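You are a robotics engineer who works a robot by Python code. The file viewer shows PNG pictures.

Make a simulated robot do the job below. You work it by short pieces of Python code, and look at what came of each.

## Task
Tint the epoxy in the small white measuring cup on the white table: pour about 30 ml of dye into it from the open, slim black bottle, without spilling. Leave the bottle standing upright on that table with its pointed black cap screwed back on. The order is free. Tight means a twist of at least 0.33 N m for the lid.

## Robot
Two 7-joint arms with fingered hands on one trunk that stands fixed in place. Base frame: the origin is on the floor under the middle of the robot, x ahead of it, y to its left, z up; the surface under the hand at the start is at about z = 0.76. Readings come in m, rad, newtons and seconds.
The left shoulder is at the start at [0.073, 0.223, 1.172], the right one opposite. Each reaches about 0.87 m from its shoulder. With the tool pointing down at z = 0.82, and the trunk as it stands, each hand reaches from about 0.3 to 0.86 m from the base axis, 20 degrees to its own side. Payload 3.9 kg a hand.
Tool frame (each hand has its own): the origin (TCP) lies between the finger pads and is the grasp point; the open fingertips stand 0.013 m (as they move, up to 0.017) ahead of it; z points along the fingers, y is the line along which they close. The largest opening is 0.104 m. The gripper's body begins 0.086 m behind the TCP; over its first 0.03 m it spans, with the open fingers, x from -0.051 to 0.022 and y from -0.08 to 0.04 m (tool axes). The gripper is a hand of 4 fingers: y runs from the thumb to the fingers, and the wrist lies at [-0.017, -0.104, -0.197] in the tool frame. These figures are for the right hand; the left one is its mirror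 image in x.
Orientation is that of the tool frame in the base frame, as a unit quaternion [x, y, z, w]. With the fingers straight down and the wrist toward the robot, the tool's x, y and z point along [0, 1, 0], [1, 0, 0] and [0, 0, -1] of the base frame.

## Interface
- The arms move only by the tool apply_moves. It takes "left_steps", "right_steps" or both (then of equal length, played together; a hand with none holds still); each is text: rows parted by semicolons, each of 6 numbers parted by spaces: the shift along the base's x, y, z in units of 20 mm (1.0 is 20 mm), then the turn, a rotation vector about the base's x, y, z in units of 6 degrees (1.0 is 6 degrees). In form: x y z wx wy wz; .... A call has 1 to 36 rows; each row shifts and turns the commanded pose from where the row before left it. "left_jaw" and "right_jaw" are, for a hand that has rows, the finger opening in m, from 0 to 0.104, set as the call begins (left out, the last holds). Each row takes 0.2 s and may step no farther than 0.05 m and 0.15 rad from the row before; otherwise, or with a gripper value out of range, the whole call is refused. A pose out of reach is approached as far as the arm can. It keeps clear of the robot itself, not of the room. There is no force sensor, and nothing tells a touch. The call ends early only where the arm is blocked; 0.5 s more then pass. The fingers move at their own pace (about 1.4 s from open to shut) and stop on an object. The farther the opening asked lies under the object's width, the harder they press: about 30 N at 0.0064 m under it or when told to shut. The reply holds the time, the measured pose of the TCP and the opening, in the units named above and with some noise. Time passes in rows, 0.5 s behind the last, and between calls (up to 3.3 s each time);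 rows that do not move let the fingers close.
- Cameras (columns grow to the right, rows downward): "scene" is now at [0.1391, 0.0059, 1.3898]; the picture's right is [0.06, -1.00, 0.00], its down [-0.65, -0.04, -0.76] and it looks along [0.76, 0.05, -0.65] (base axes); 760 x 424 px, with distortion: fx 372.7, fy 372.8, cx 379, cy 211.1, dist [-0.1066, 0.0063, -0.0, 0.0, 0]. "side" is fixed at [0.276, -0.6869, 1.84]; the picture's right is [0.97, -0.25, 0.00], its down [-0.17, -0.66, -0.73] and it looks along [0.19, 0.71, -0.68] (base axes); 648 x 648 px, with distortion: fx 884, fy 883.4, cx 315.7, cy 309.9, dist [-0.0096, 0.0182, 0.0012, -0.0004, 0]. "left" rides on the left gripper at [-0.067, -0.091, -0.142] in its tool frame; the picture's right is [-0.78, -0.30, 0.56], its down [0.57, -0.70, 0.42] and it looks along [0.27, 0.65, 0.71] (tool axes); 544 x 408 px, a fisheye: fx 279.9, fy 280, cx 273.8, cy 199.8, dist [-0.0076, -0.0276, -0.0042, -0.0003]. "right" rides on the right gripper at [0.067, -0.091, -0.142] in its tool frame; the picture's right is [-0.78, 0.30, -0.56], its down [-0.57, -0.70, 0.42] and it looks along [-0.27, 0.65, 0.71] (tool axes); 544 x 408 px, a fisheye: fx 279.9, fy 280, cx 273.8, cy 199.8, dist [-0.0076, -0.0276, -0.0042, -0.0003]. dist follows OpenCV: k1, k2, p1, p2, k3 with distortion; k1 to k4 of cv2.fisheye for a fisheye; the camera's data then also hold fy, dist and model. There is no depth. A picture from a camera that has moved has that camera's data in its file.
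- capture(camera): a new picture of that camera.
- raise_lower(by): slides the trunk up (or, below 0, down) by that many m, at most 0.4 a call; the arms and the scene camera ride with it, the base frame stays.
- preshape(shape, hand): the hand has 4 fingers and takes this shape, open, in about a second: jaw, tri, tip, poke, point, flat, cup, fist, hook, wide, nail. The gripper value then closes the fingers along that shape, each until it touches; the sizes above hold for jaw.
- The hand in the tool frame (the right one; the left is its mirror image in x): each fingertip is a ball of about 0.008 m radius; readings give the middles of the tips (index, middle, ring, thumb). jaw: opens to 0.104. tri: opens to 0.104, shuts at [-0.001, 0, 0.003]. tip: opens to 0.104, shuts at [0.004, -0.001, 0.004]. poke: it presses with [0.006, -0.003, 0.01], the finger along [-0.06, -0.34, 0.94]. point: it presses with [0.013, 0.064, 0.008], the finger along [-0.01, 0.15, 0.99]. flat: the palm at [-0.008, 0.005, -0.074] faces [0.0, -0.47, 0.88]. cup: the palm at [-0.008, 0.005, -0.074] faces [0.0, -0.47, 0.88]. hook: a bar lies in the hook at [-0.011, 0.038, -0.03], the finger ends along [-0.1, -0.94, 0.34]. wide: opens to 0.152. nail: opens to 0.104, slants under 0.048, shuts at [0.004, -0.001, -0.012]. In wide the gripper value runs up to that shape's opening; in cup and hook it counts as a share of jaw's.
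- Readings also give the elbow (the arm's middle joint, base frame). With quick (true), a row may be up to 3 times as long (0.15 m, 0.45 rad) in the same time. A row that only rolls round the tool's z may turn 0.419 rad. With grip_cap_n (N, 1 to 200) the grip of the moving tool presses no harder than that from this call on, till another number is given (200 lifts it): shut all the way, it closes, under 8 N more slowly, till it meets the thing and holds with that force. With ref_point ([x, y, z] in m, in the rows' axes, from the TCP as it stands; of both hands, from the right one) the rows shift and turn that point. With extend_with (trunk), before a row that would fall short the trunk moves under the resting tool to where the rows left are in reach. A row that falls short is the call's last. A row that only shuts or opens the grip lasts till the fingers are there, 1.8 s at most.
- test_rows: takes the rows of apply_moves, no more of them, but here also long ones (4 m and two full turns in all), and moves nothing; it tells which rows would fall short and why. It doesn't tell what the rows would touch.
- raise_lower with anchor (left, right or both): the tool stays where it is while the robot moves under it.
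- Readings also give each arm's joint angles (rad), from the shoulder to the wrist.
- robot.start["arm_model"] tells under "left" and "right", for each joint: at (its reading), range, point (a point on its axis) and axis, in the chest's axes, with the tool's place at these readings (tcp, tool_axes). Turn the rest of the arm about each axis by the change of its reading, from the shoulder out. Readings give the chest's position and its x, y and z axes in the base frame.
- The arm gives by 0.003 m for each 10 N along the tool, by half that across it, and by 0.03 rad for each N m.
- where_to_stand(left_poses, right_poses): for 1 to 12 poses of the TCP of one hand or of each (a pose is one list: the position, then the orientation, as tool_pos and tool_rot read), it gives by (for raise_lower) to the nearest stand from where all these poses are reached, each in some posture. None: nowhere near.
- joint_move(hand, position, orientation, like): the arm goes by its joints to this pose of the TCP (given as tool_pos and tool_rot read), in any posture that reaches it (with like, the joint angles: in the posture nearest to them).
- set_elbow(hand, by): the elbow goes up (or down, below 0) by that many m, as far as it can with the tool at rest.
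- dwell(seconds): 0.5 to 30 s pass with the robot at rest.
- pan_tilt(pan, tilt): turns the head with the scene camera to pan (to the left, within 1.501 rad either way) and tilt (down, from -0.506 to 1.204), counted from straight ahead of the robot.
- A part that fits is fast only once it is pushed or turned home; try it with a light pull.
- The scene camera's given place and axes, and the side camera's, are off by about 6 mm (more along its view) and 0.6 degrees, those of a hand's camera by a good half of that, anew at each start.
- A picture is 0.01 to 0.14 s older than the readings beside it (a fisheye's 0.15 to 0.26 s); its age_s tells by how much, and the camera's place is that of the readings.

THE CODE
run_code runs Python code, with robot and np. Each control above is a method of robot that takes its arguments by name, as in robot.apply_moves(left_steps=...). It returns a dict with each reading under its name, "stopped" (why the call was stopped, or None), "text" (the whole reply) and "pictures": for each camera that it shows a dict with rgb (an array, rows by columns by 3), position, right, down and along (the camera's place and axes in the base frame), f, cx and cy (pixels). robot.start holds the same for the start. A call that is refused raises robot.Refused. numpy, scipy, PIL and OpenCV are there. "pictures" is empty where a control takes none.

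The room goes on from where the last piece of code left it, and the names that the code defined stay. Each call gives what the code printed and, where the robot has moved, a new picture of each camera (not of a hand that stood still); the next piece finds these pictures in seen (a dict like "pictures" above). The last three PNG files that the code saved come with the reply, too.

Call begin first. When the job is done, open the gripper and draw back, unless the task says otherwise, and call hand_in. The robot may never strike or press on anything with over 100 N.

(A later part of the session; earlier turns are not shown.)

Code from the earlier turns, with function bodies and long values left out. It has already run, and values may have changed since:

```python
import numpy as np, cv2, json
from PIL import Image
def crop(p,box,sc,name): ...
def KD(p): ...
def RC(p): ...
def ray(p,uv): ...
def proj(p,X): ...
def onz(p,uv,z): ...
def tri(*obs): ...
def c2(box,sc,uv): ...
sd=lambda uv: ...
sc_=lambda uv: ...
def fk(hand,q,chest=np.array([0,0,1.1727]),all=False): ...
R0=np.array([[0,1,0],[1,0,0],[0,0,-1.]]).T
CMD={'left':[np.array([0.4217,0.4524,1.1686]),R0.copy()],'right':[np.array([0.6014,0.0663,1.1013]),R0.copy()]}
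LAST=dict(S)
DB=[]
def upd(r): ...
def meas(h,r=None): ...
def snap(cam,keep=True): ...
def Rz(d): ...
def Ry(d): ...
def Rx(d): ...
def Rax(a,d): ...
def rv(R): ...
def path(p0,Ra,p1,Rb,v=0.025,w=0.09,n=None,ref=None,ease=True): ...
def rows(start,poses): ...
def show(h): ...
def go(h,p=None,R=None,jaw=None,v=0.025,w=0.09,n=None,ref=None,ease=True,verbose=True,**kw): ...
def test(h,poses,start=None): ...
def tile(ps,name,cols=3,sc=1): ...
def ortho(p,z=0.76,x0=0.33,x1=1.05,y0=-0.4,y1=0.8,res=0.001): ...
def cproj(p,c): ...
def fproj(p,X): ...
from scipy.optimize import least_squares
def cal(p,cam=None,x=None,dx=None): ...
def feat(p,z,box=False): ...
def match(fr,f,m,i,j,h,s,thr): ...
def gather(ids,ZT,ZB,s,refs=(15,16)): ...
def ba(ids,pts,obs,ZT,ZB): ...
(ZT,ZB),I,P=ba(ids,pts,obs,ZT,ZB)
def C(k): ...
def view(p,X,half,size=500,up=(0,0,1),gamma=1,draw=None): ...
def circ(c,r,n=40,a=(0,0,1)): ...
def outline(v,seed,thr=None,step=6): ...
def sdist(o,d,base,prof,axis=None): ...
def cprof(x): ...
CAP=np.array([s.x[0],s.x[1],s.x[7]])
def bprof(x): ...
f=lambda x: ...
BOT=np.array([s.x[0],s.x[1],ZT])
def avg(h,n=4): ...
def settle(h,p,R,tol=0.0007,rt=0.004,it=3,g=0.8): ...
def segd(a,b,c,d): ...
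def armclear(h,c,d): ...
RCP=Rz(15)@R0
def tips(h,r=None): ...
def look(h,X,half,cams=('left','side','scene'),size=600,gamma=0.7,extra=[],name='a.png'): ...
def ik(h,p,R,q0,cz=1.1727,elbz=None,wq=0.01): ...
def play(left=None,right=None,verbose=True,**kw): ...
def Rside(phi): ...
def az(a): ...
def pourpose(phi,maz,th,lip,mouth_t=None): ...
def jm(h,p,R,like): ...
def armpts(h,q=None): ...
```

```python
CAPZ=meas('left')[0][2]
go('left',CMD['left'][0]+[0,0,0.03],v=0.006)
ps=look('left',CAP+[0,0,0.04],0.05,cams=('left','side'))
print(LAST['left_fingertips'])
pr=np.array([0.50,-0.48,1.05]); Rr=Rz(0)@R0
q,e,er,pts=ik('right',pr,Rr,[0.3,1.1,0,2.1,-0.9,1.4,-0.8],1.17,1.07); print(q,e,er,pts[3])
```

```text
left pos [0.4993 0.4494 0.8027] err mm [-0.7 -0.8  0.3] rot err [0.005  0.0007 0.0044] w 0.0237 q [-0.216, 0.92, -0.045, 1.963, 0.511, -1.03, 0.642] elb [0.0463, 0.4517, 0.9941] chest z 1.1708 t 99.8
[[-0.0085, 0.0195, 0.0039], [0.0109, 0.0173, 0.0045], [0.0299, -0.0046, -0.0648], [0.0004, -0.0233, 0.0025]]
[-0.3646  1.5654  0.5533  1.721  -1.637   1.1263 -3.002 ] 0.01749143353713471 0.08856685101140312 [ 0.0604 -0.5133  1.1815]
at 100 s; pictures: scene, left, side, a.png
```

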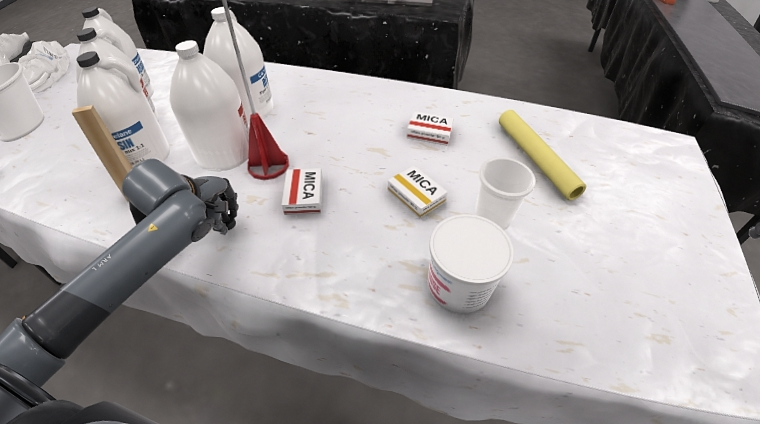

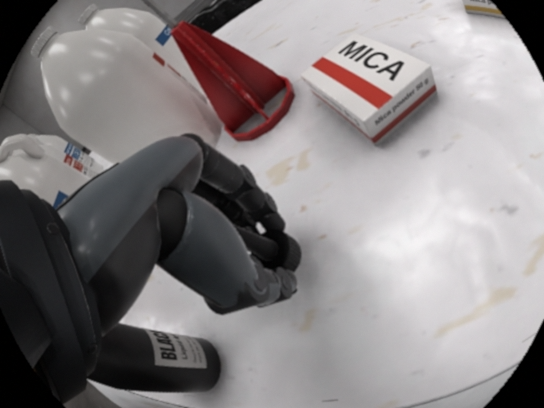

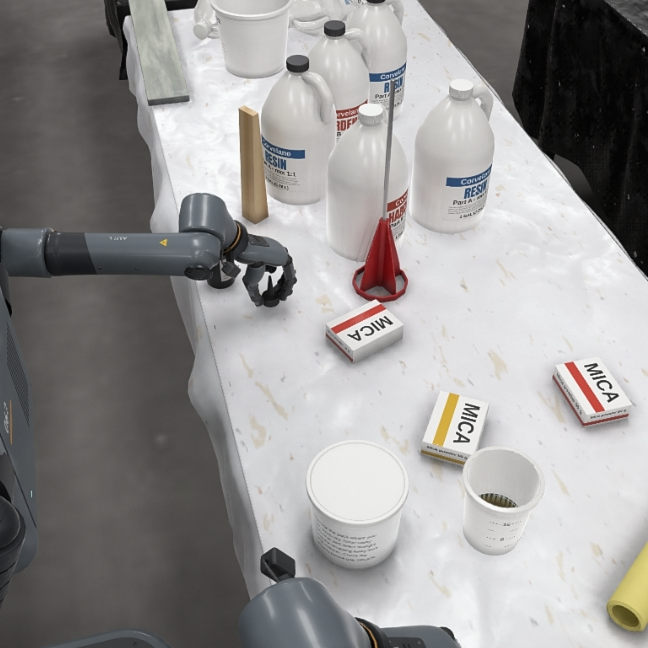

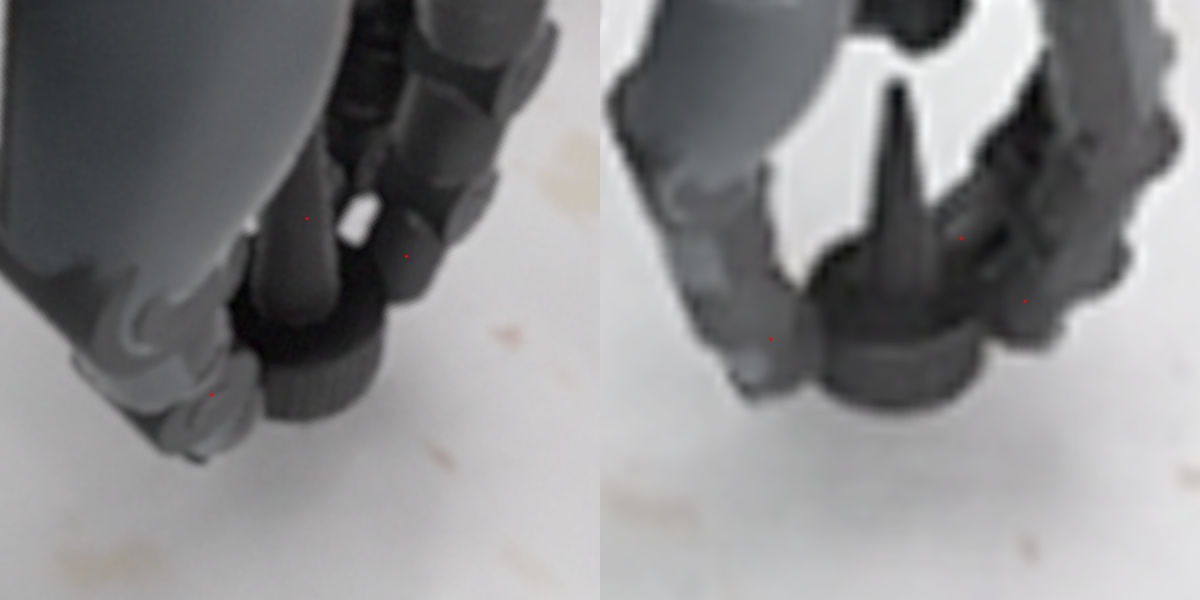

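```python
BB=np.array([0.45,0.18,ZT])
for seed in ([0.3,1.1,-0.1,2.1,0.9,-1.4,0.8],[1.3,1.0,-1.1,1.8,-1.9,1.2,-2.2]):
  for cz in (1.17,1.25):
    q=np.array(seed); print('seed',seed,cz)
    for yaw in (150,120,90,60,30,0,-30,-60):
        q_,e,er,pts=ik('right',BB+[0,0,0.167],Rz(yaw)@R0,q,cz,cz-0.08)
        print(' ',yaw,np.round(q_,2),round(e,4),round(er,3),np.round(pts[3],2))
q,e,er,pts=ik('right',pr,Rr,[0.3,1.1,-0.1,2.1,0.9,-1.4,0.8],1.17,1.07); print(q,e,er,pts[3])
```

```text
seed [0.3, 1.1, -0.1, 2.1, 0.9, -1.4, 0.8] 1.17
  150 [ 1.25  0.05 -0.89  1.21  1.68 -1.68 -1.3 ] 0.0 0.0 [ 0.36 -0.15  1.09]
  120 [ 1.2   0.29 -1.03  1.54  1.64 -1.29 -0.75] 0.0 0.0 [ 0.36 -0.22  1.09]
  90 [ 1.18  0.43 -1.14  1.81  1.29 -1.06 -0.05] 0.0 0.0 [ 0.36 -0.26  1.09]
  60 [ 1.18  0.45 -1.26  1.94  0.85 -1.11  0.71] 0.0 0.0 [ 0.36 -0.27  1.09]
  30 [ 1.22  0.36 -1.34  1.94  0.62 -1.4   1.31] 0.0 0.0 [ 0.36 -0.24  1.09]
  0 [ 1.26  0.19 -1.36  1.82  0.61 -1.75  1.78] 0.0 0.0 [ 0.36 -0.19  1.09]
  -30 [ 1.34  0.02 -1.34  1.61  0.78 -2.01  2.23] 0.0001 0.0 [ 0.35 -0.13  1.1 ]
  -60 [ 1.61 -0.07 -1.43  1.36  1.29 -2.01  2.74] 0.0008 0.002 [ 0.35 -0.09  1.16]
seed [0.3, 1.1, -0.1, 2.1, 0.9, -1.4, 0.8] 1.25
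  150 [ 1.27  0.06 -1.13  1.09  1.8  -1.48 -1.44] 0.0 0.0 [ 0.35 -0.15  1.17]
  120 [ 1.22  0.29 -1.24  1.46  1.71 -1.09 -0.86] 0.0 0.0 [ 0.36 -0.22  1.17]
  90 [ 1.2   0.43 -1.37  1.73  1.27 -0.82 -0.06] 0.0 0.0 [ 0.36 -0.26  1.17]
  60 [ 1.2   0.45 -1.5   1.85  0.73 -0.89  0.82] 0.0 0.0 [ 0.36 -0.26  1.17]
  30 [ 1.24  0.36 -1.56  1.85  0.53 -1.21  1.45] 0.0 0.0 [ 0.36 -0.23  1.17]
  0 [ 1.28  0.19 -1.57  1.74  0.6  -1.56  1.92] 0.0 0.0 [ 0.36 -0.18  1.17]
  -30 [ 1.32  0.01 -1.53  1.53  0.79 -1.83  2.32] 0.0 0.0 [ 0.35 -0.13  1.17]
  -60 [ 1.34 -0.17 -1.45  1.22  0.99 -2.    2.67] 0.0 0.0 [ 0.33 -0.08  1.17]
seed [1.3, 1.0, -1.1, 1.8, -1.9, 1.2, -2.2] 1.17
  150 [ 2.14 -0.08 -2.24  0.88 -2.86 -1.31 -1.97] 0.0026 0.006 [ 0.32 -0.05  1.28]
  120 [ 2.21  0.13 -2.16  1.26 -2.86 -0.84 -1.62] 0.0022 0.005 [ 0.32 -0.1   1.33]
  90 [ 1.73  0.54 -1.68  1.69 -1.61  0.51 -3.  ] 0.0356 0.211 [ 0.37 -0.24  1.25]
  60 [ 1.17  0.42 -1.06  1.62 -2.09  1.11 -2.83] 0.0 0.0 [ 0.36 -0.26  1.09]
  30 [ 1.2   0.33 -1.06  1.7  -2.42  1.4  -2.19] 0.0 0.0 [ 0.36 -0.23  1.09]
  0 [ 1.24  0.16 -1.06  1.6  -2.58  1.75 -1.72] 0.0 0.0 [ 0.36 -0.18  1.09]
  -30 [ 1.32 -0.01 -1.06  1.36 -2.59  2.01 -1.31] 0.0001 0.0 [ 0.35 -0.13  1.1 ]
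  -60 [ 1.6  -0.11 -1.26  0.97 -2.11  2.01 -0.81] 0.0007 0.002 [ 0.34 -0.08  1.16]
seed [1.3, 1.0, -1.1, 1.8, -1.9, 1.2, -2.2] 1.25
  150 [ 2.01 -0.31 -2.57  0.69 -2.58 -1.32 -2.1 ] 0.0021 0.005 [ 0.31 -0.02  1.3 ]
  120 [ 2.05  0.02 -2.21  1.16 -2.86 -0.77 -1.7 ] 0.0019 0.004 [ 0.34 -0.08  1.35]
  90 [ 1.74  0.41 -1.9   1.59 -1.61  0.29 -3.  ] 0.0309 0.19 [ 0.38 -0.21  1.31]
  60 [ 1.19  0.42 -1.28  1.54 -2.11  0.88 -2.77] 0.0 0.0 [ 0.36 -0.25  1.17]
  30 [ 1.22  0.33 -1.28  1.62 -2.45  1.21 -2.07] 0.0 0.0 [ 0.36 -0.23  1.17]
  0 [ 1.26  0.17 -1.28  1.52 -2.55  1.56 -1.58] 0.0 0.0 [ 0.36 -0.18  1.17]
  -30 [ 1.3  -0.02 -1.25  1.26 -2.52  1.83 -1.2 ] 0.0 0.0 [ 0.35 -0.12  1.17]
  -60 [ 1.32 -0.22 -1.15  0.91 -2.5   2.   -0.88] 0.0 0.0 [ 0.32 -0.07  1.17]
[-0.031   1.1747  0.4505  2.0288  1.1844 -1.479   0.2535] 4.614243044452523e-06 1.2952596614196122e-05 [ 0.0904 -0.4952  1.0699]
at 100 s; pictures: none, as the robot has not moved
```

```python
go('left',[0.50,0.42,0.95],RCP,v=0.015)
r=jm('right',pr,Rr,q)
KS=np.array([0.47,-0.20,ZT]); RK=Rz(-45)@R0
P=path(*CMD['left'],[0.47,0.1,0.97],Rz(-25)@R0)+path(np.array([0.47,0.1,0.97]),Rz(-25)@R0,np.r_[KS[:2],0.96],RK)
test('left',P[::2]+[P[-1],(np.r_[KS[:2],0.87],RK),(np.r_[KS[:2],0.773],RK)])
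```

```text
left pos [0.5005 0.4197 0.9487] err mm [ 0.5 -0.3 -1.3] rot err [0.0028 0.0004 0.0064] w 0.0002 q [-0.134, 1.075, 0.154, 2.211, 0.744, -1.37, 0.716] elb [0.0687, 0.4807, 1.0329] chest z 1.1703 t 103.4
None []
right pos [ 0.5004 -0.4805  1.0501] err mm [ 0.4 -0.5  0.1] rot err [ 0.0042 -0.0042  0.    ] w 0.1037 q [-0.068, 1.21, 0.459, 2.032, 1.211, -1.438, 0.264] elb [0.0845, -0.4992, 1.0795] chest z 1.1704 t 108.5
every row is in reach
left fingertips at the last pose, as now bent (base frame): [[0.468, -0.208, 0.769], [0.479, -0.194, 0.77], [0.487, -0.175, 0.837], [0.466, -0.196, 0.771]]
at 108 s; pictures: scene, right, left, side
```

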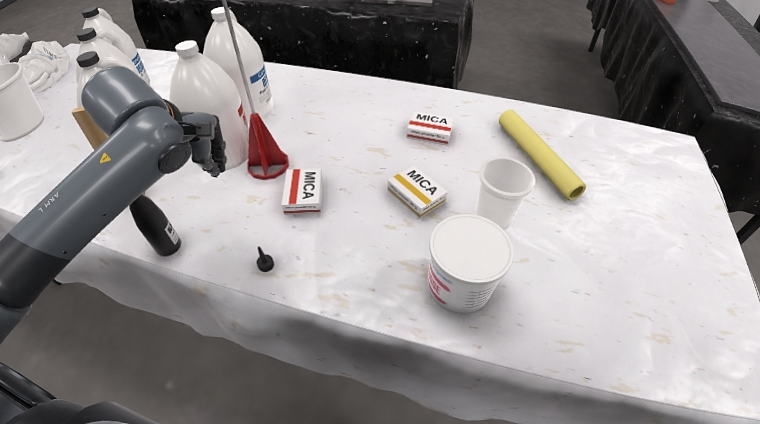

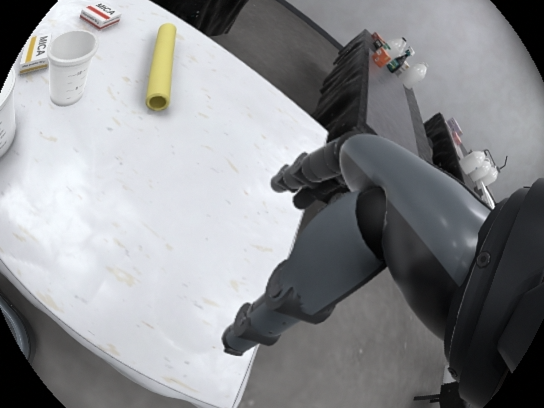

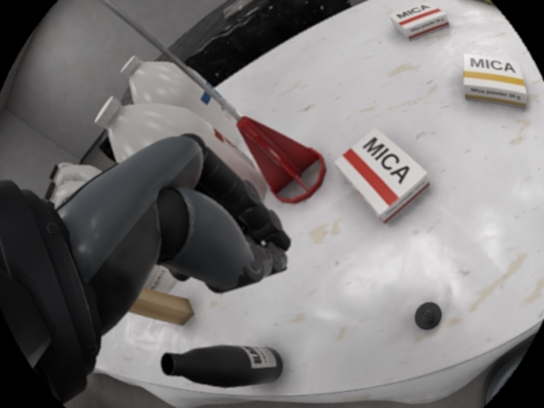

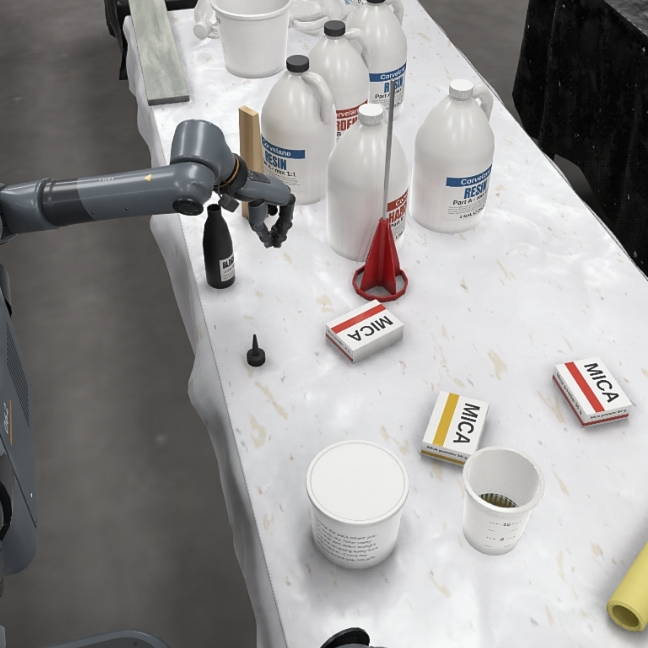

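```python
go('left',jaw=0.06,n=4)
pl,psd,psc=snap('left'),snap('side'),snap('scene')
g=onz(C(psd),(256,358),ZT+0.007); print(g)
CP=[(0,0.0148),(0.0147,0.0148),(0.0152,0.0064),(0.0597,0.002)]
def fitcap(ps,g,free=False):
    O=[]
    for p in ps:
        v=view(C(p),g+[0,0,0.02],0.045,400); c=outline(v,g,step=4); O.append((v,ray(v,c)))
    def f(x): return np.concatenate([sdist(v['position'],d,x[:3],[(h,r+(x[5] if h<.015 else 0)) for h,r in CP],[x[3],x[4],1]) for v,d in O])*1000
    s=least_squares(f,[g[0],g[1],g[2]-0.007,0.001,0.001,0.0005],loss='cauchy',f_scale=0.5,diff_step=1e-4,x_scale=[.01,.01,.01,.3,.3,.01]); print('cap',s.x,np.median(abs(s.fun)))
    return s.x
x=fitcap([pl,psd,psc],g); CAP=np.r_[x[:2],ZT]
tile([view(C(p),CAP+[0,0,.025],0.045,500,gamma=.7,draw=[circ(CAP+[0,0,.0147],.0148)]) for p in (pl,psd,psc)],'a.png')
d=np.abs(psd['rgb'].astype(int)-DB[15]['rgb'].astype(int)).max(2); Image.fromarray(np.clip(d*4,0,255).astype(np.uint8)).resize((1000,1000)).save('b.png')
for cz in (1.17,1.1):
  for yaw in (40,57,75):
    q_,e,er,pts=ik('right',CAP+[0,0,0.0135],Rz(yaw)@R0,[1.2,0.3,-1.2,1.5,0.85,-1.0,0.7],cz,None); print(cz,yaw,np.round(q_,2),round(e,4),np.round(pts[3],2))
```

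```text
left pos [0.5004 0.4197 0.9487] err mm [ 0.4 -0.3 -1.3] rot err [ 0.0004 -0.0028  0.0048] w 0.0601 q [-0.14, 1.089, 0.152, 2.211, 0.75, -1.361, 0.726] elb [0.0688, 0.4836, 1.04] chest z 1.1704 t 110.2
[0.4486 0.3399 0.766 ]
cap [0.448  0.3423 0.7586 0.0077 0.0042 0.0007] 0.2399362482740193
1.17 40 [ 1.13 -0.29 -1.51  0.97  0.51 -0.94  1.11] 0.0 [ 0.29 -0.07  1.04]
1.17 57 [ 1.14 -0.24 -1.48  1.01  0.68 -0.79  0.73] 0.0 [ 0.3  -0.08  1.04]
1.17 75 [ 1.17 -0.23 -1.42  0.95  1.01 -0.71  0.19] 0.0 [ 0.31 -0.08  1.05]
1.1 40 [ 1.23 -0.21 -1.41  1.16  0.58 -1.09  1.1 ] 0.0 [ 0.31 -0.08  0.99]
1.1 57 [ 1.24 -0.15 -1.39  1.19  0.74 -0.93  0.75] 0.0 [ 0.32 -0.1   1.  ]
1.1 75 [ 1.26 -0.14 -1.34  1.14  1.02 -0.84  0.27] 0.0 [ 0.33 -0.1   1.  ]
at 110 s; pictures: scene, left, side, a.png, b.png
```

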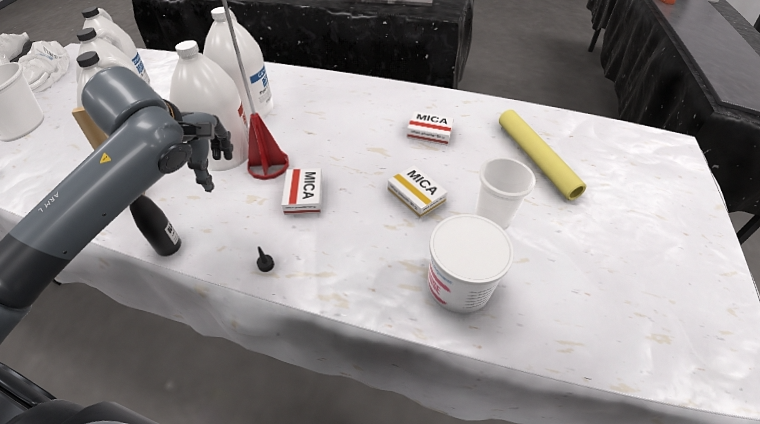

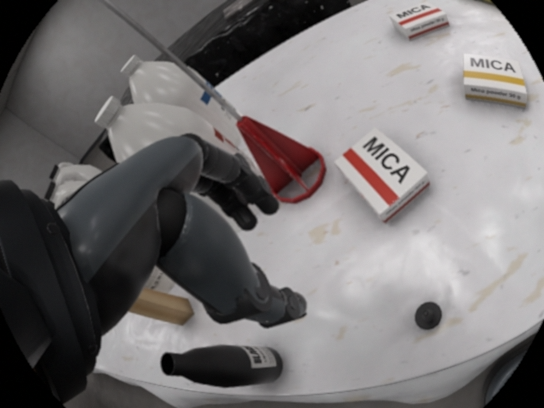

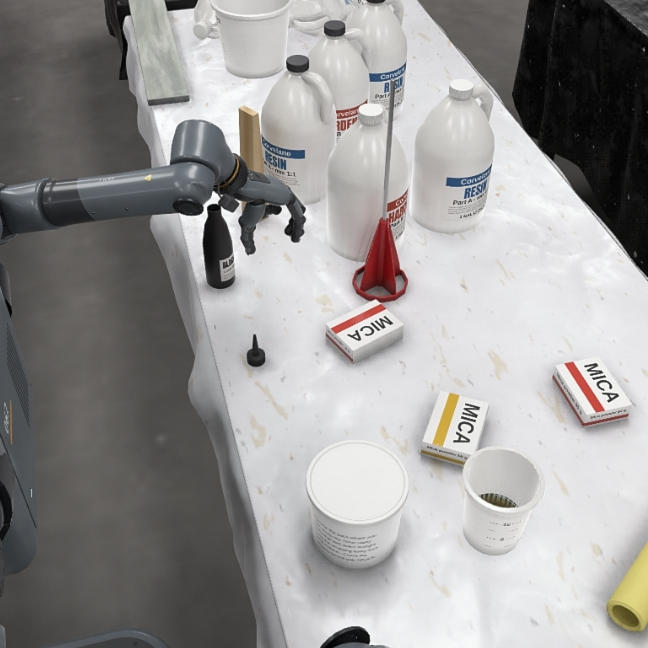

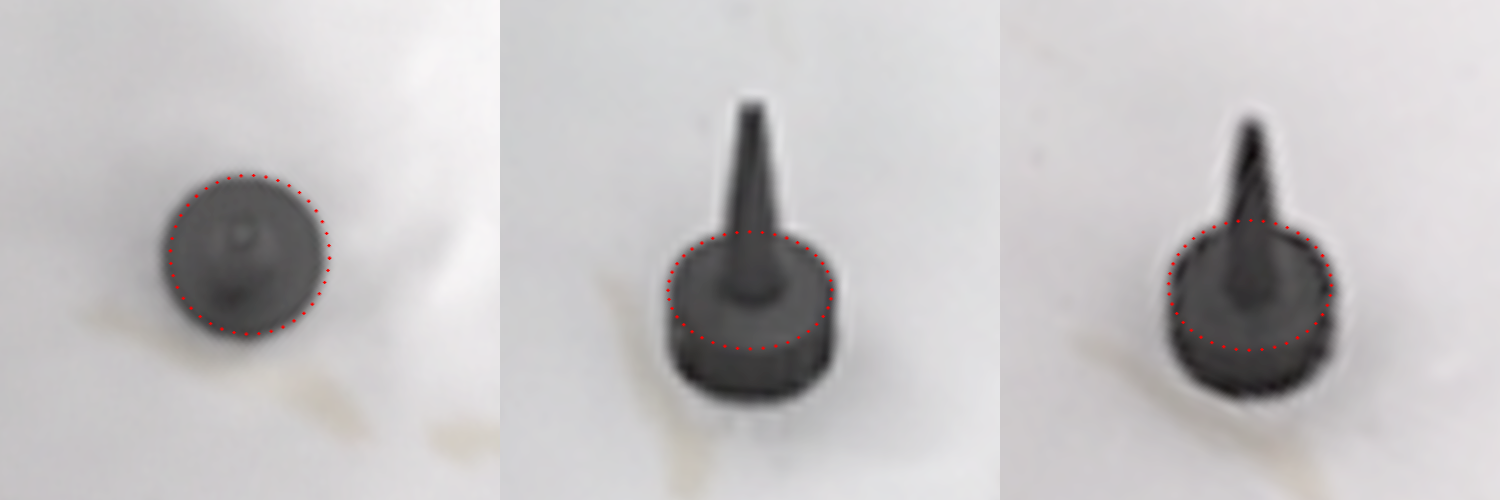

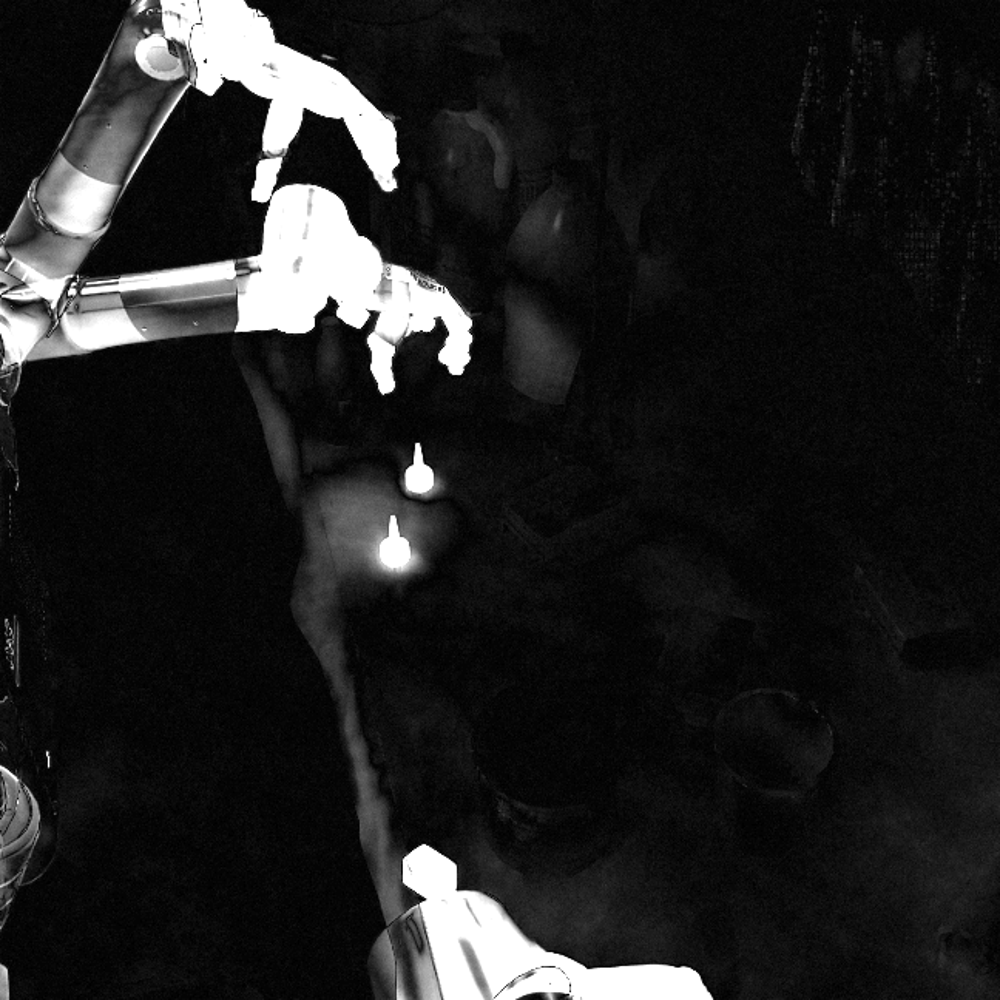

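```python
go('left',np.r_[CAP[:2],0.86],R0,jaw=0.046)
go('left',np.r_[CAP[:2],0.785],R0,v=0.012)
go('left',np.r_[CAP[:2],0.7715]+[0.0008,0.0005,0],R0,v=0.004); print(LAST['left_fingertips'])
settle('left',np.r_[CAP[:2],0.7712]+[0.0005,0.0005,0],R0,tol=0.001,rt=0.01,it=1)
def circ3(T):
    T=np.array(T)[[0,1,3]]; A=np.c_[2*T[:,:2],np.ones(3)]; s=np.linalg.solve(A,(T[:,:2]**2).sum(1)); return s[:2],np.sqrt(s[2]+s[:2]@s[:2])
def fing(h):
    T=LAST[h+'_fingertips']; print(LAST['clock'],'w',LAST[h+'_width'],T[0],T[1],T[3],circ3(T))
ims=[]
for w in (0.034,0.028,0.0235):
    go('left',jaw=w,n=4,verbose=False,grip_cap_n=200); fing('left')
    p=snap('left'); ims.append(view(C(p),CAP+[0,0,.015],0.04,500,gamma=.6,draw=[circ(CAP+[0,0,.0147],.0148),tips('left')]))
for i in range(3):
    upd(robot.dwell(seconds=2)); fing('left')
show('left')
tile(ims,'a.png')
```

```text
left pos [0.449  0.3411 0.8601] err mm [ 1.  -1.2  0.1] rot err [ 0.0057 -0.      0.    ] w 0.046 q [-0.361, 0.983, -0.014, 2.358, 0.564, -1.134, 0.599] elb [0.0123, 0.462, 1.0172] chest z 1.1704 t 112.2
left pos [0.4495 0.3421 0.7851] err mm [ 1.5 -0.2  0.1] rot err [ 0.0057 -0.      0.0014] w 0.046 q [-0.361, 0.89, -0.166, 2.204, 0.405, -0.981, 0.578] elb [0.0029, 0.4431, 0.9891] chest z 1.1704 t 114.7
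left pos [0.4494 0.3446 0.7737] err mm [0.6 1.8 2.2] rot err [ 0.0028 -0.0057  0.0028] w 0.046 q [-0.358, 0.874, -0.185, 2.171, 0.384, -0.953, 0.572] elb [0.0046, 0.4416, 0.9885] chest z 1.1704 t 116.1
[[-0.0106, 0.0305, 0.0043], [0.0106, 0.0313, 0.0049], [0.03, -0.0073, -0.0542], [0.0, -0.0321, 0.0029]]
left settled err mm [-0.3 -0.9  1.7] rot [0.0014 0.0014 0.0028]
118.1 w 0.0288 [-0.0091, 0.0233, 0.0039] [0.0113, 0.0224, 0.0033] [-0.0006, -0.0209, 0.0019] (array([0.0002, 0.0022]), np.float64(0.023082208544571693))
119.4 w 0.0262 [-0.0085, 0.0221, 0.0038] [0.011, 0.0216, 0.0045] [-0.0002, -0.0201, 0.0025] (array([0.0007, 0.002 ]), np.float64(0.022121347908364227))
120.9 w 0.025 [-0.0085, 0.0213, 0.0041] [0.0116, 0.0209, 0.0037] [-0.0005, -0.0184, 0.0031] (array([0.0012, 0.0026]), np.float64(0.02106218283117019))
122.9 w 0.0244 [-0.0085, 0.0213, 0.0041] [0.0114, 0.0204, 0.004] [-0.0003, -0.0201, 0.0032] (array([0.0006, 0.0016]), np.float64(0.021703930697816166))
124.9 w 0.0248 [-0.0085, 0.0213, 0.0041] [0.011, 0.0208, 0.0042] [-0.0003, -0.0201, 0.0032] (array([0.0008, 0.0016]), np.float64(0.02174585766954997))
126.9 w 0.0244 [-0.0085, 0.0213, 0.0041] [0.011, 0.0208, 0.0042] [-0.0003, -0.0201, 0.0032] (array([0.0008, 0.0016]), np.float64(0.02174585766954997))
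left pos [0.4499 0.3421 0.7728] err mm [1.8 0.8 3.3] rot err [-0.0006 -0.0045  0.0023] w 0.0244 q [-0.353, 0.876, -0.185, 2.171, 0.398, -0.956, 0.571] elb [0.0075, 0.4398, 0.9868] chest z 1.1705 t 126.9
at 127 s; pictures: scene, left, side, a.png
```

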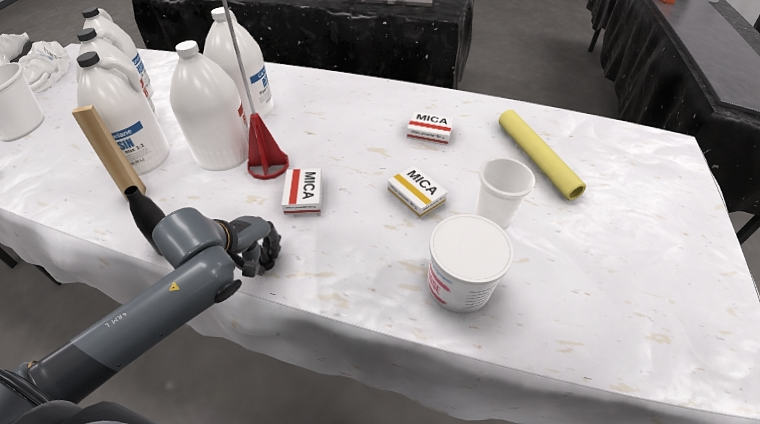

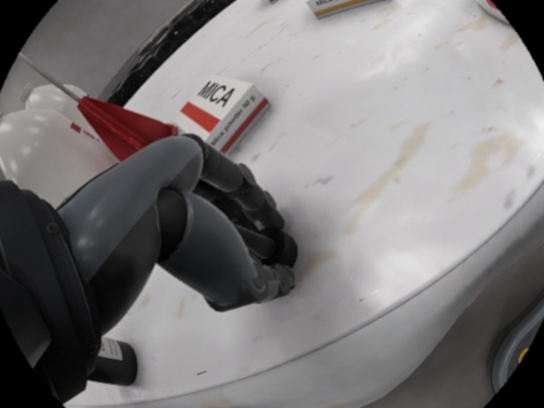

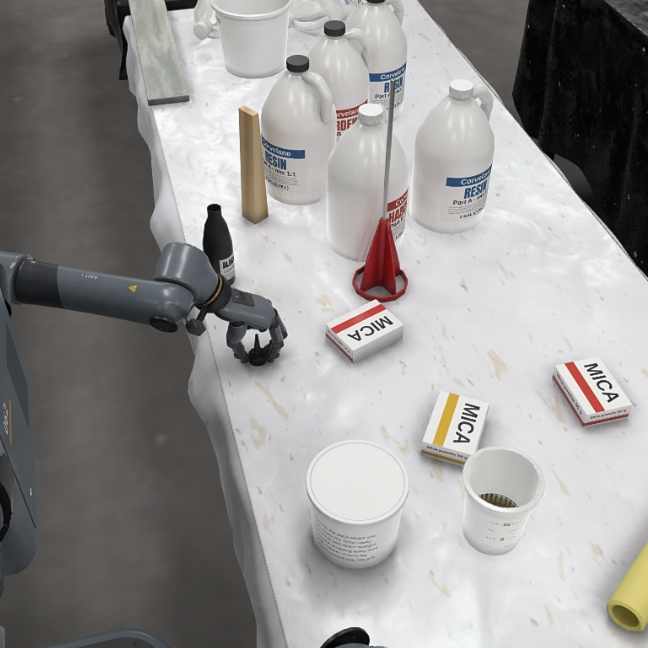

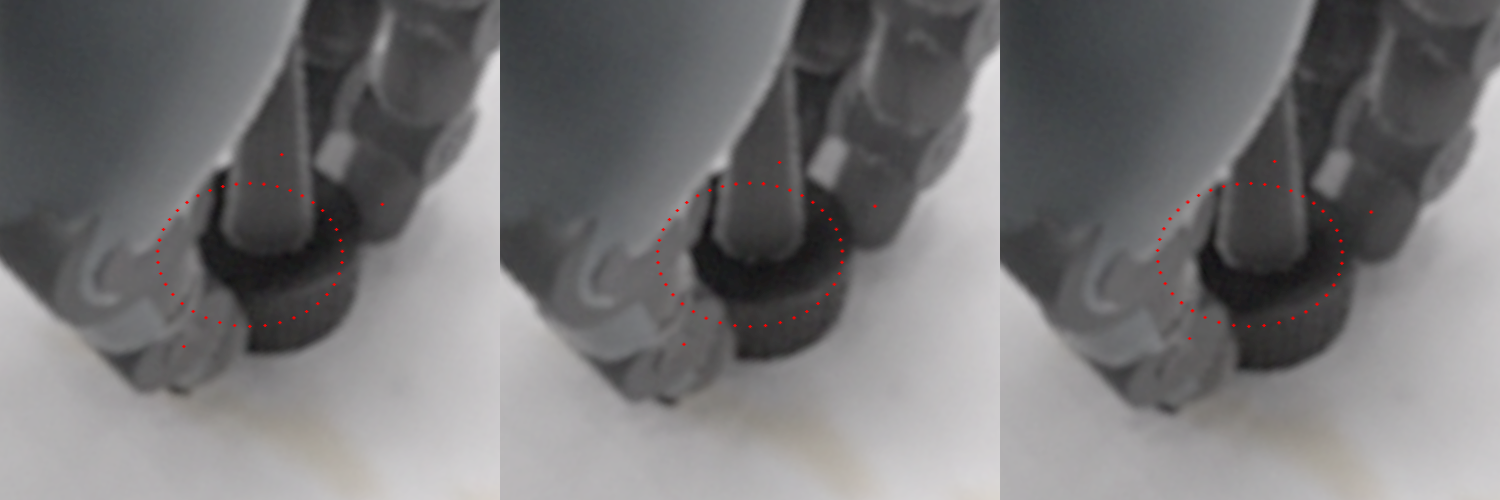

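```python
go('left',np.r_[CAP[:2],0.778],R0,n=5); fing('left')
ims=[]
def handview(h,size=500,half=0.035,off=(0,0,0.0),gamma=.55):
    p=snap(h,keep=False); pos,R=meas(h); return view(C(p),pos+R@np.array(off),half,size,up=-R[:,2],gamma=gamma,draw=[tips(h)])
ims.append(handview('left'))
for i in range(3):
    upd(robot.dwell(seconds=3)); fing('left')
ims.append(handview('left'))
go('left',[0.47,0.30,0.778],R0,v=0.008); fing('left')
ims.append(handview('left'))
tile(ims,'a.png')
```

```text
left pos [0.449  0.3412 0.7778] err mm [ 1.  -1.1 -0.2] rot err [ 0.     -0.0028  0.    ] w 0.025 q [-0.363, 0.881, -0.173, 2.19, 0.398, -0.965, 0.574] elb [0.0016, 0.4415, 0.9896] chest z 1.1699 t 128.4
128.4 w 0.025 [-0.0085, 0.0213, 0.0041] [0.011, 0.0208, 0.0042] [-0.0003, -0.0201, 0.0032] (array([0.0008, 0.0016]), np.float64(0.02174585766954997))
131.4 w 0.0243 [-0.0085, 0.0213, 0.0041] [0.011, 0.0208, 0.0042] [0.0007, -0.0194, 0.003] (array([0.0008, 0.002 ]), np.float64(0.0214038242455886))
134.4 w 0.0246 [-0.0085, 0.0213, 0.0041] [0.011, 0.0208, 0.0042] [-0.0001, -0.0191, 0.0033] (array([0.0008, 0.0022]), np.float64(0.021270830272373375))
137.4 w 0.026 [-0.0085, 0.0213, 0.0041] [0.011, 0.0208, 0.0042] [-0.0006, -0.0206, 0.003] (array([0.0007, 0.0013]), np.float64(0.021989470864289838))
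left pos [0.4701 0.301  0.7779] err mm [ 0.1  1.  -0.1] rot err [ 0.     -0.0028  0.0014] w 0.0241 q [-0.234, 0.812, -0.291, 2.166, 0.302, -1.052, 0.634] elb [0.0349, 0.4248, 0.965] chest z 1.1699 t 139.7
139.7 w 0.0241 [-0.0085, 0.0213, 0.0041] [0.011, 0.0208, 0.0042] [-0.0002, -0.0197, 0.003] (array([0.0008, 0.0018]), np.float64(0.02155517994954853))
at 140 s; pictures: scene, left, side, a.png
```

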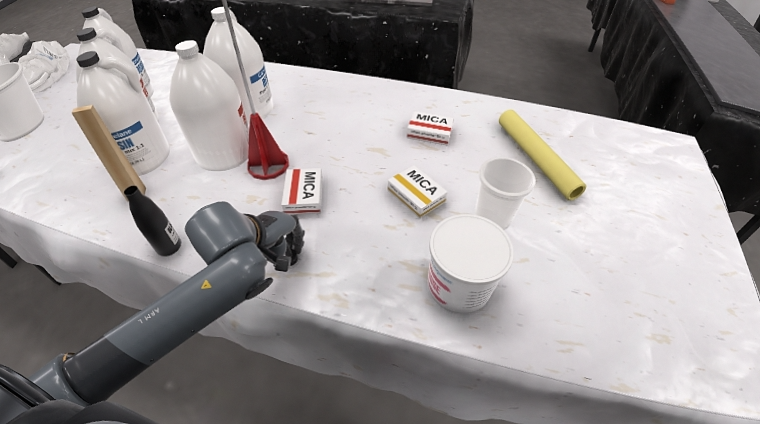

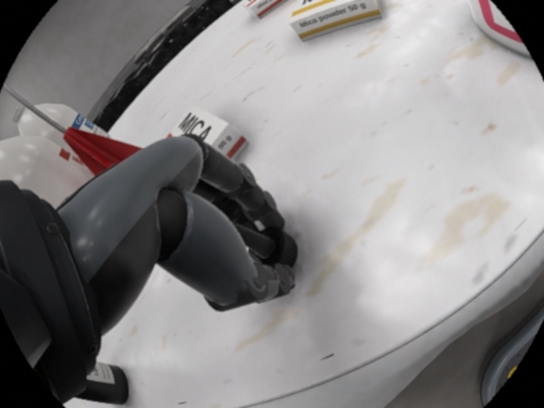

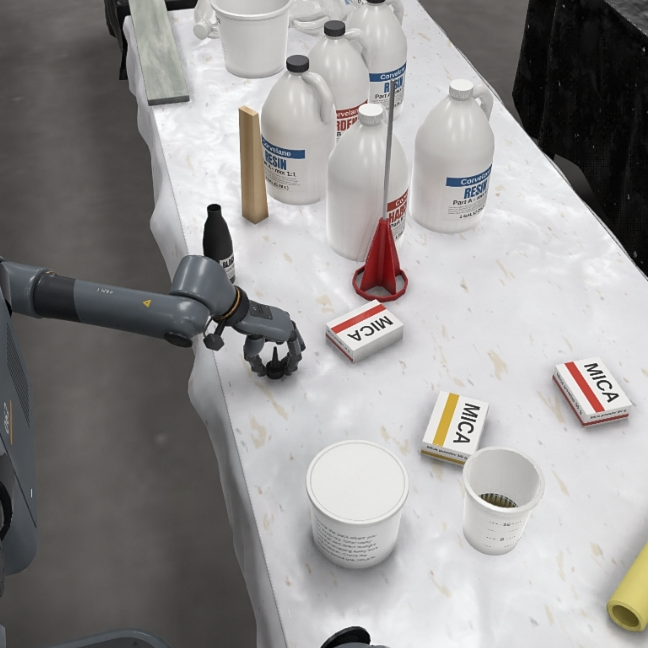

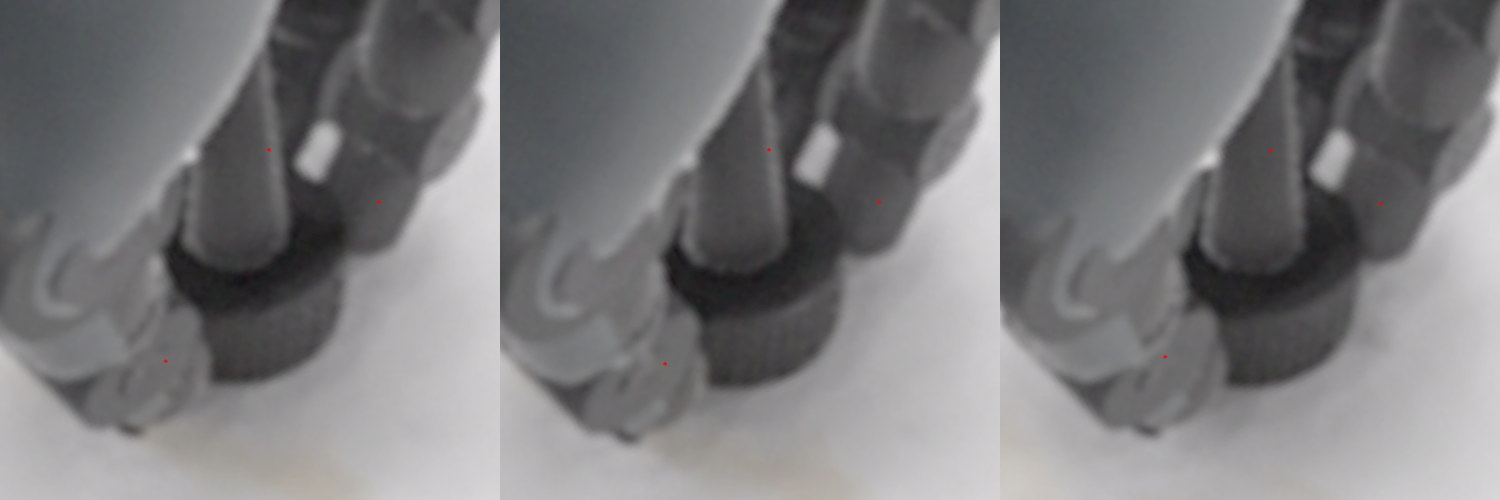

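```python
go('left',[0.52,0.21,0.779],R0,v=0.008); fing('left')
go('left',[0.52,0.21,0.7735],R0,n=5); fing('left')
go('left',jaw=0.046,n=5); fing('left')
go('left',[0.52,0.21,0.87],R0,v=0.012)
pl,psd,psc=snap('left'),snap('side'),snap('scene')
x=fitcap([pl,psd],np.array([0.521,0.211,ZT+.007])); CAP=np.r_[x[:2],ZT]
tile([view(C(p),CAP+[0,0,.025],0.045,500,gamma=.7,draw=[circ(CAP+[0,0,.0147],.0148)]) for p in (pl,psd,psc)],'a.png')
```

```text
left pos [0.52   0.2115 0.7805] err mm [0.  1.5 1.5] rot err [ 0.     -0.0028  0.    ] w 0.0254 q [0.04, 0.648, -0.508, 2.04, 0.159, -1.203, 0.74] elb [0.1049, 0.3862, 0.9327] chest z 1.1694 t 144.2
144.2 w 0.0254 [-0.0085, 0.0213, 0.0041] [0.011, 0.0208, 0.0042] [0.0004, -0.0196, 0.0024] (array([0.0008, 0.0019]), np.float64(0.021499427289085483))
left pos [0.5211 0.2097 0.774 ] err mm [ 1.1 -0.3  0.5] rot err [ 0.     -0.0028  0.    ] w 0.0247 q [0.037, 0.642, -0.515, 2.026, 0.148, -1.187, 0.742] elb [0.1066, 0.3844, 0.9332] chest z 1.1694 t 145.7
145.7 w 0.0247 [-0.0085, 0.0213, 0.0041] [0.011, 0.0208, 0.0042] [0.0002, -0.0191, 0.0033] (array([0.0008, 0.0022]), np.float64(0.021266081184334262))
left pos [0.5212 0.2097 0.7741] err mm [ 1.2 -0.3  0.6] rot err [ 0.     -0.0028  0.    ] w 0.0457 q [0.037, 0.642, -0.515, 2.026, 0.148, -1.189, 0.742] elb [0.1066, 0.3844, 0.9332] chest z 1.1694 t 147.9
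147.9 w 0.0457 [-0.01, 0.031, 0.0034] [0.0107, 0.0312, 0.0041] [0.0004, -0.0315, 0.0034] (array([0.0006, 0.0007]), np.float64(0.0321568327006134))
left pos [0.5195 0.2113 0.8691] err mm [-0.5  1.3 -0.9] rot err [ 0.     -0.0028  0.0014] w 0.0457 q [0.122, 0.679, -0.41, 2.215, 0.284, -1.443, 0.717] elb [0.1331, 0.3944, 0.9417] chest z 1.1694 t 150.8
cap [0.5224 0.2119 0.7567 0.0075 0.0134 0.0009] 0.2718561005763644
at 151 s; pictures: scene, left, side, a.png
```

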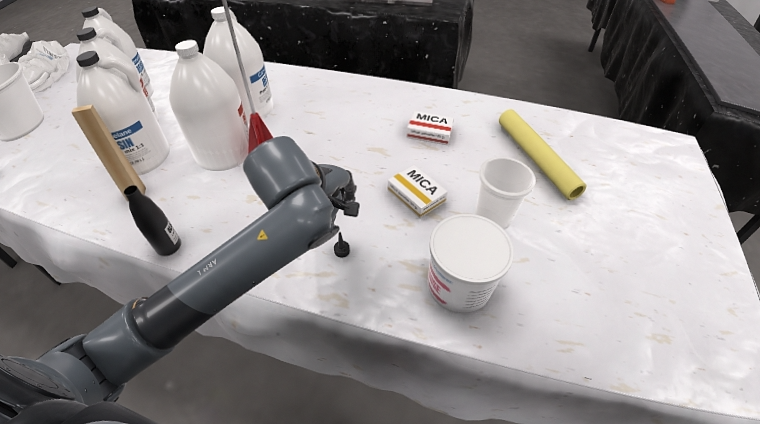

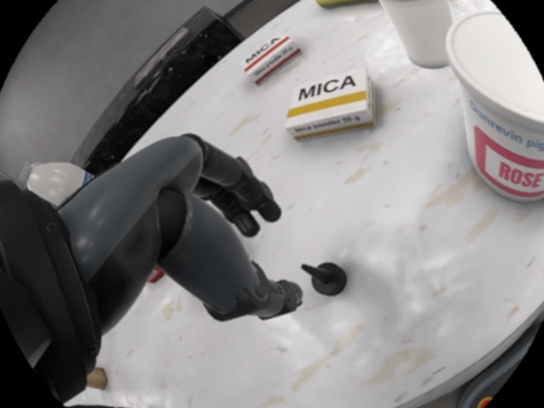

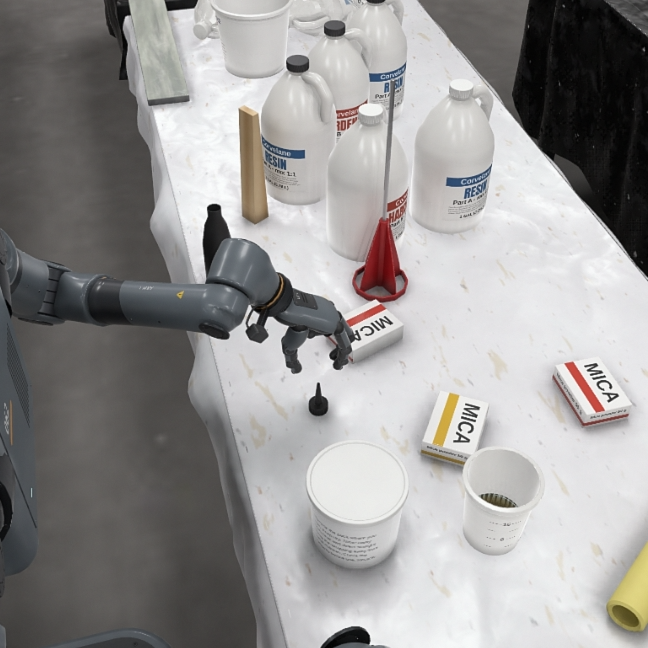

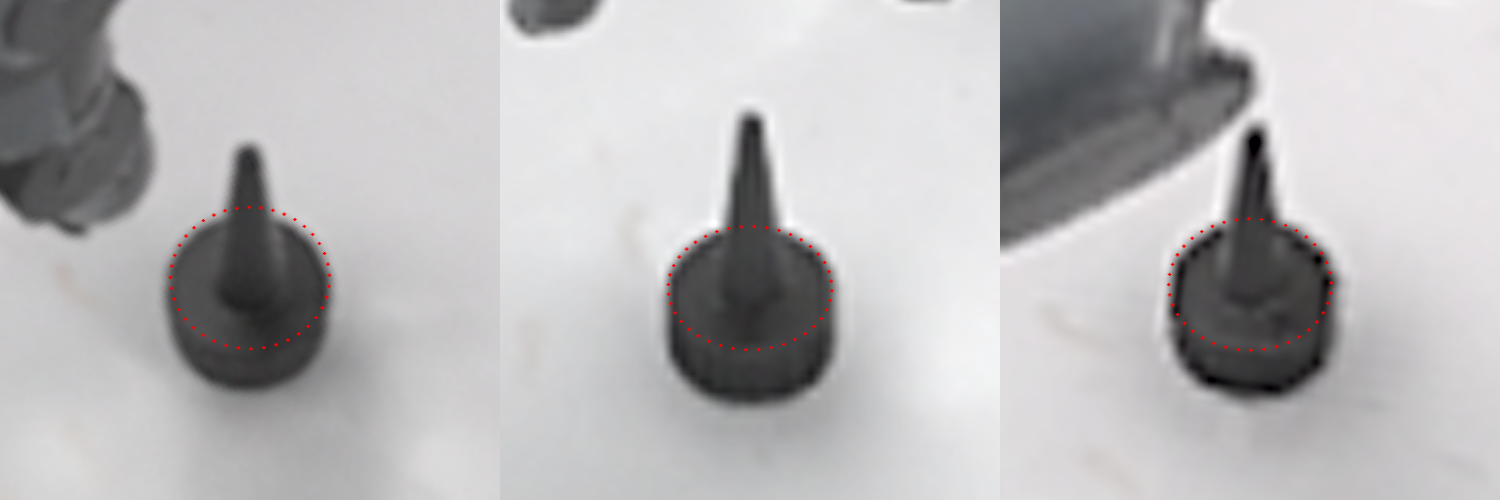

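```python
go('left',[0.50,0.22,1.0],R0,v=0.02)
upd(robot.preshape(shape='jaw',hand='left'))
pc=C(snap('scene'))['position']; pt=np.array([0.44,0.12,1.06])
xv=pt-pc; xv/=np.linalg.norm(xv); z=az(-50); z=z-xv*(z@xv); z/=np.linalg.norm(z); RV=np.array([xv,np.cross(z,xv),z]).T
print(RV, np.degrees(np.linalg.norm(rv(RV@R0.T))))
P=path(*CMD['left'],pt,RV); r=test('left',P)
q=LAST['left_joint angles']
for p_,R_ in P[::4]+[P[-1]]:
    q,e,er,pts=ik('left',p_,R_,q,1.17); print(np.round(q,2),np.round(pts[3],2),np.round(pts[5],2))
```

```text
left pos [0.5004 0.221  1.0005] err mm [0.4 1.  0.5] rot err [ 0.     -0.0028  0.    ] w 0.0457 q [0.311, 0.721, -0.209, 2.402, 0.543, -1.806, 0.723] elb [0.1849, 0.4035, 0.9684] chest z 1.1692 t 153.2
[[ 0.687   0.55    0.4749]
 [ 0.2239  0.4615 -0.8584]
 [-0.6913  0.696   0.1939]] 102.12357897546275
left hand would fall short: row 10, 11, 12, 13, 14, 15, 16, 17, 18, 19, 20, 21, 22, 23, 24, 25, 26, 27 (row 10: the arm would meet the robot's body; short by 0.003 m and 0.035 rad; another posture of the arm reaches the last pose; with extend_with the robot looks for a place from which the rows are in reach)
left fingertips at the last pose, as now bent (base frame): [[0.466, 0.143, 1.11], [0.482, 0.147, 1.094], [0.498, 0.156, 1.077], [0.407, 0.092, 1.017]]
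[ 0.31  0.72 -0.21  2.4   0.54 -1.8   0.72] [0.18 0.4  0.97] [0.39 0.24 1.2 ]
[ 0.22  0.68 -0.15  2.46  0.53 -1.7   0.71] [0.16 0.4  0.95] [0.38 0.25 1.19]
[ 0.13  0.04  0.    2.51  0.26 -1.72  0.28] [0.14 0.23 0.89] [0.34 0.27 1.17]
[ 0.14 -0.4   0.22  2.51  0.34 -1.63 -0.05] [0.13 0.11 0.91] [0.34 0.3  1.12]
[-0.11 -0.4   0.26  2.51  0.86 -1.31 -0.13] [0.07 0.12 0.9 ] [0.32 0.31 1.04]
[-0.49  0.84  0.11  2.51  2.54 -0.06 -0.82] [-0.03  0.43  1.  ] [0.29 0.29 1.  ]
[-0.48  0.43  0.05  2.4   2.57 -0.38 -1.02] [-0.05  0.34  0.93] [0.29 0.26 0.96]
[-0.47  0.28  0.03  2.34  2.61 -0.52 -1.1 ] [-0.05  0.3   0.91] [0.3  0.25 0.94]
[-0.47  0.27  0.02  2.34  2.61 -0.53 -1.1 ] [-0.04  0.29  0.91] [0.3  0.24 0.94]
at 154 s; pictures: scene, left, side
```

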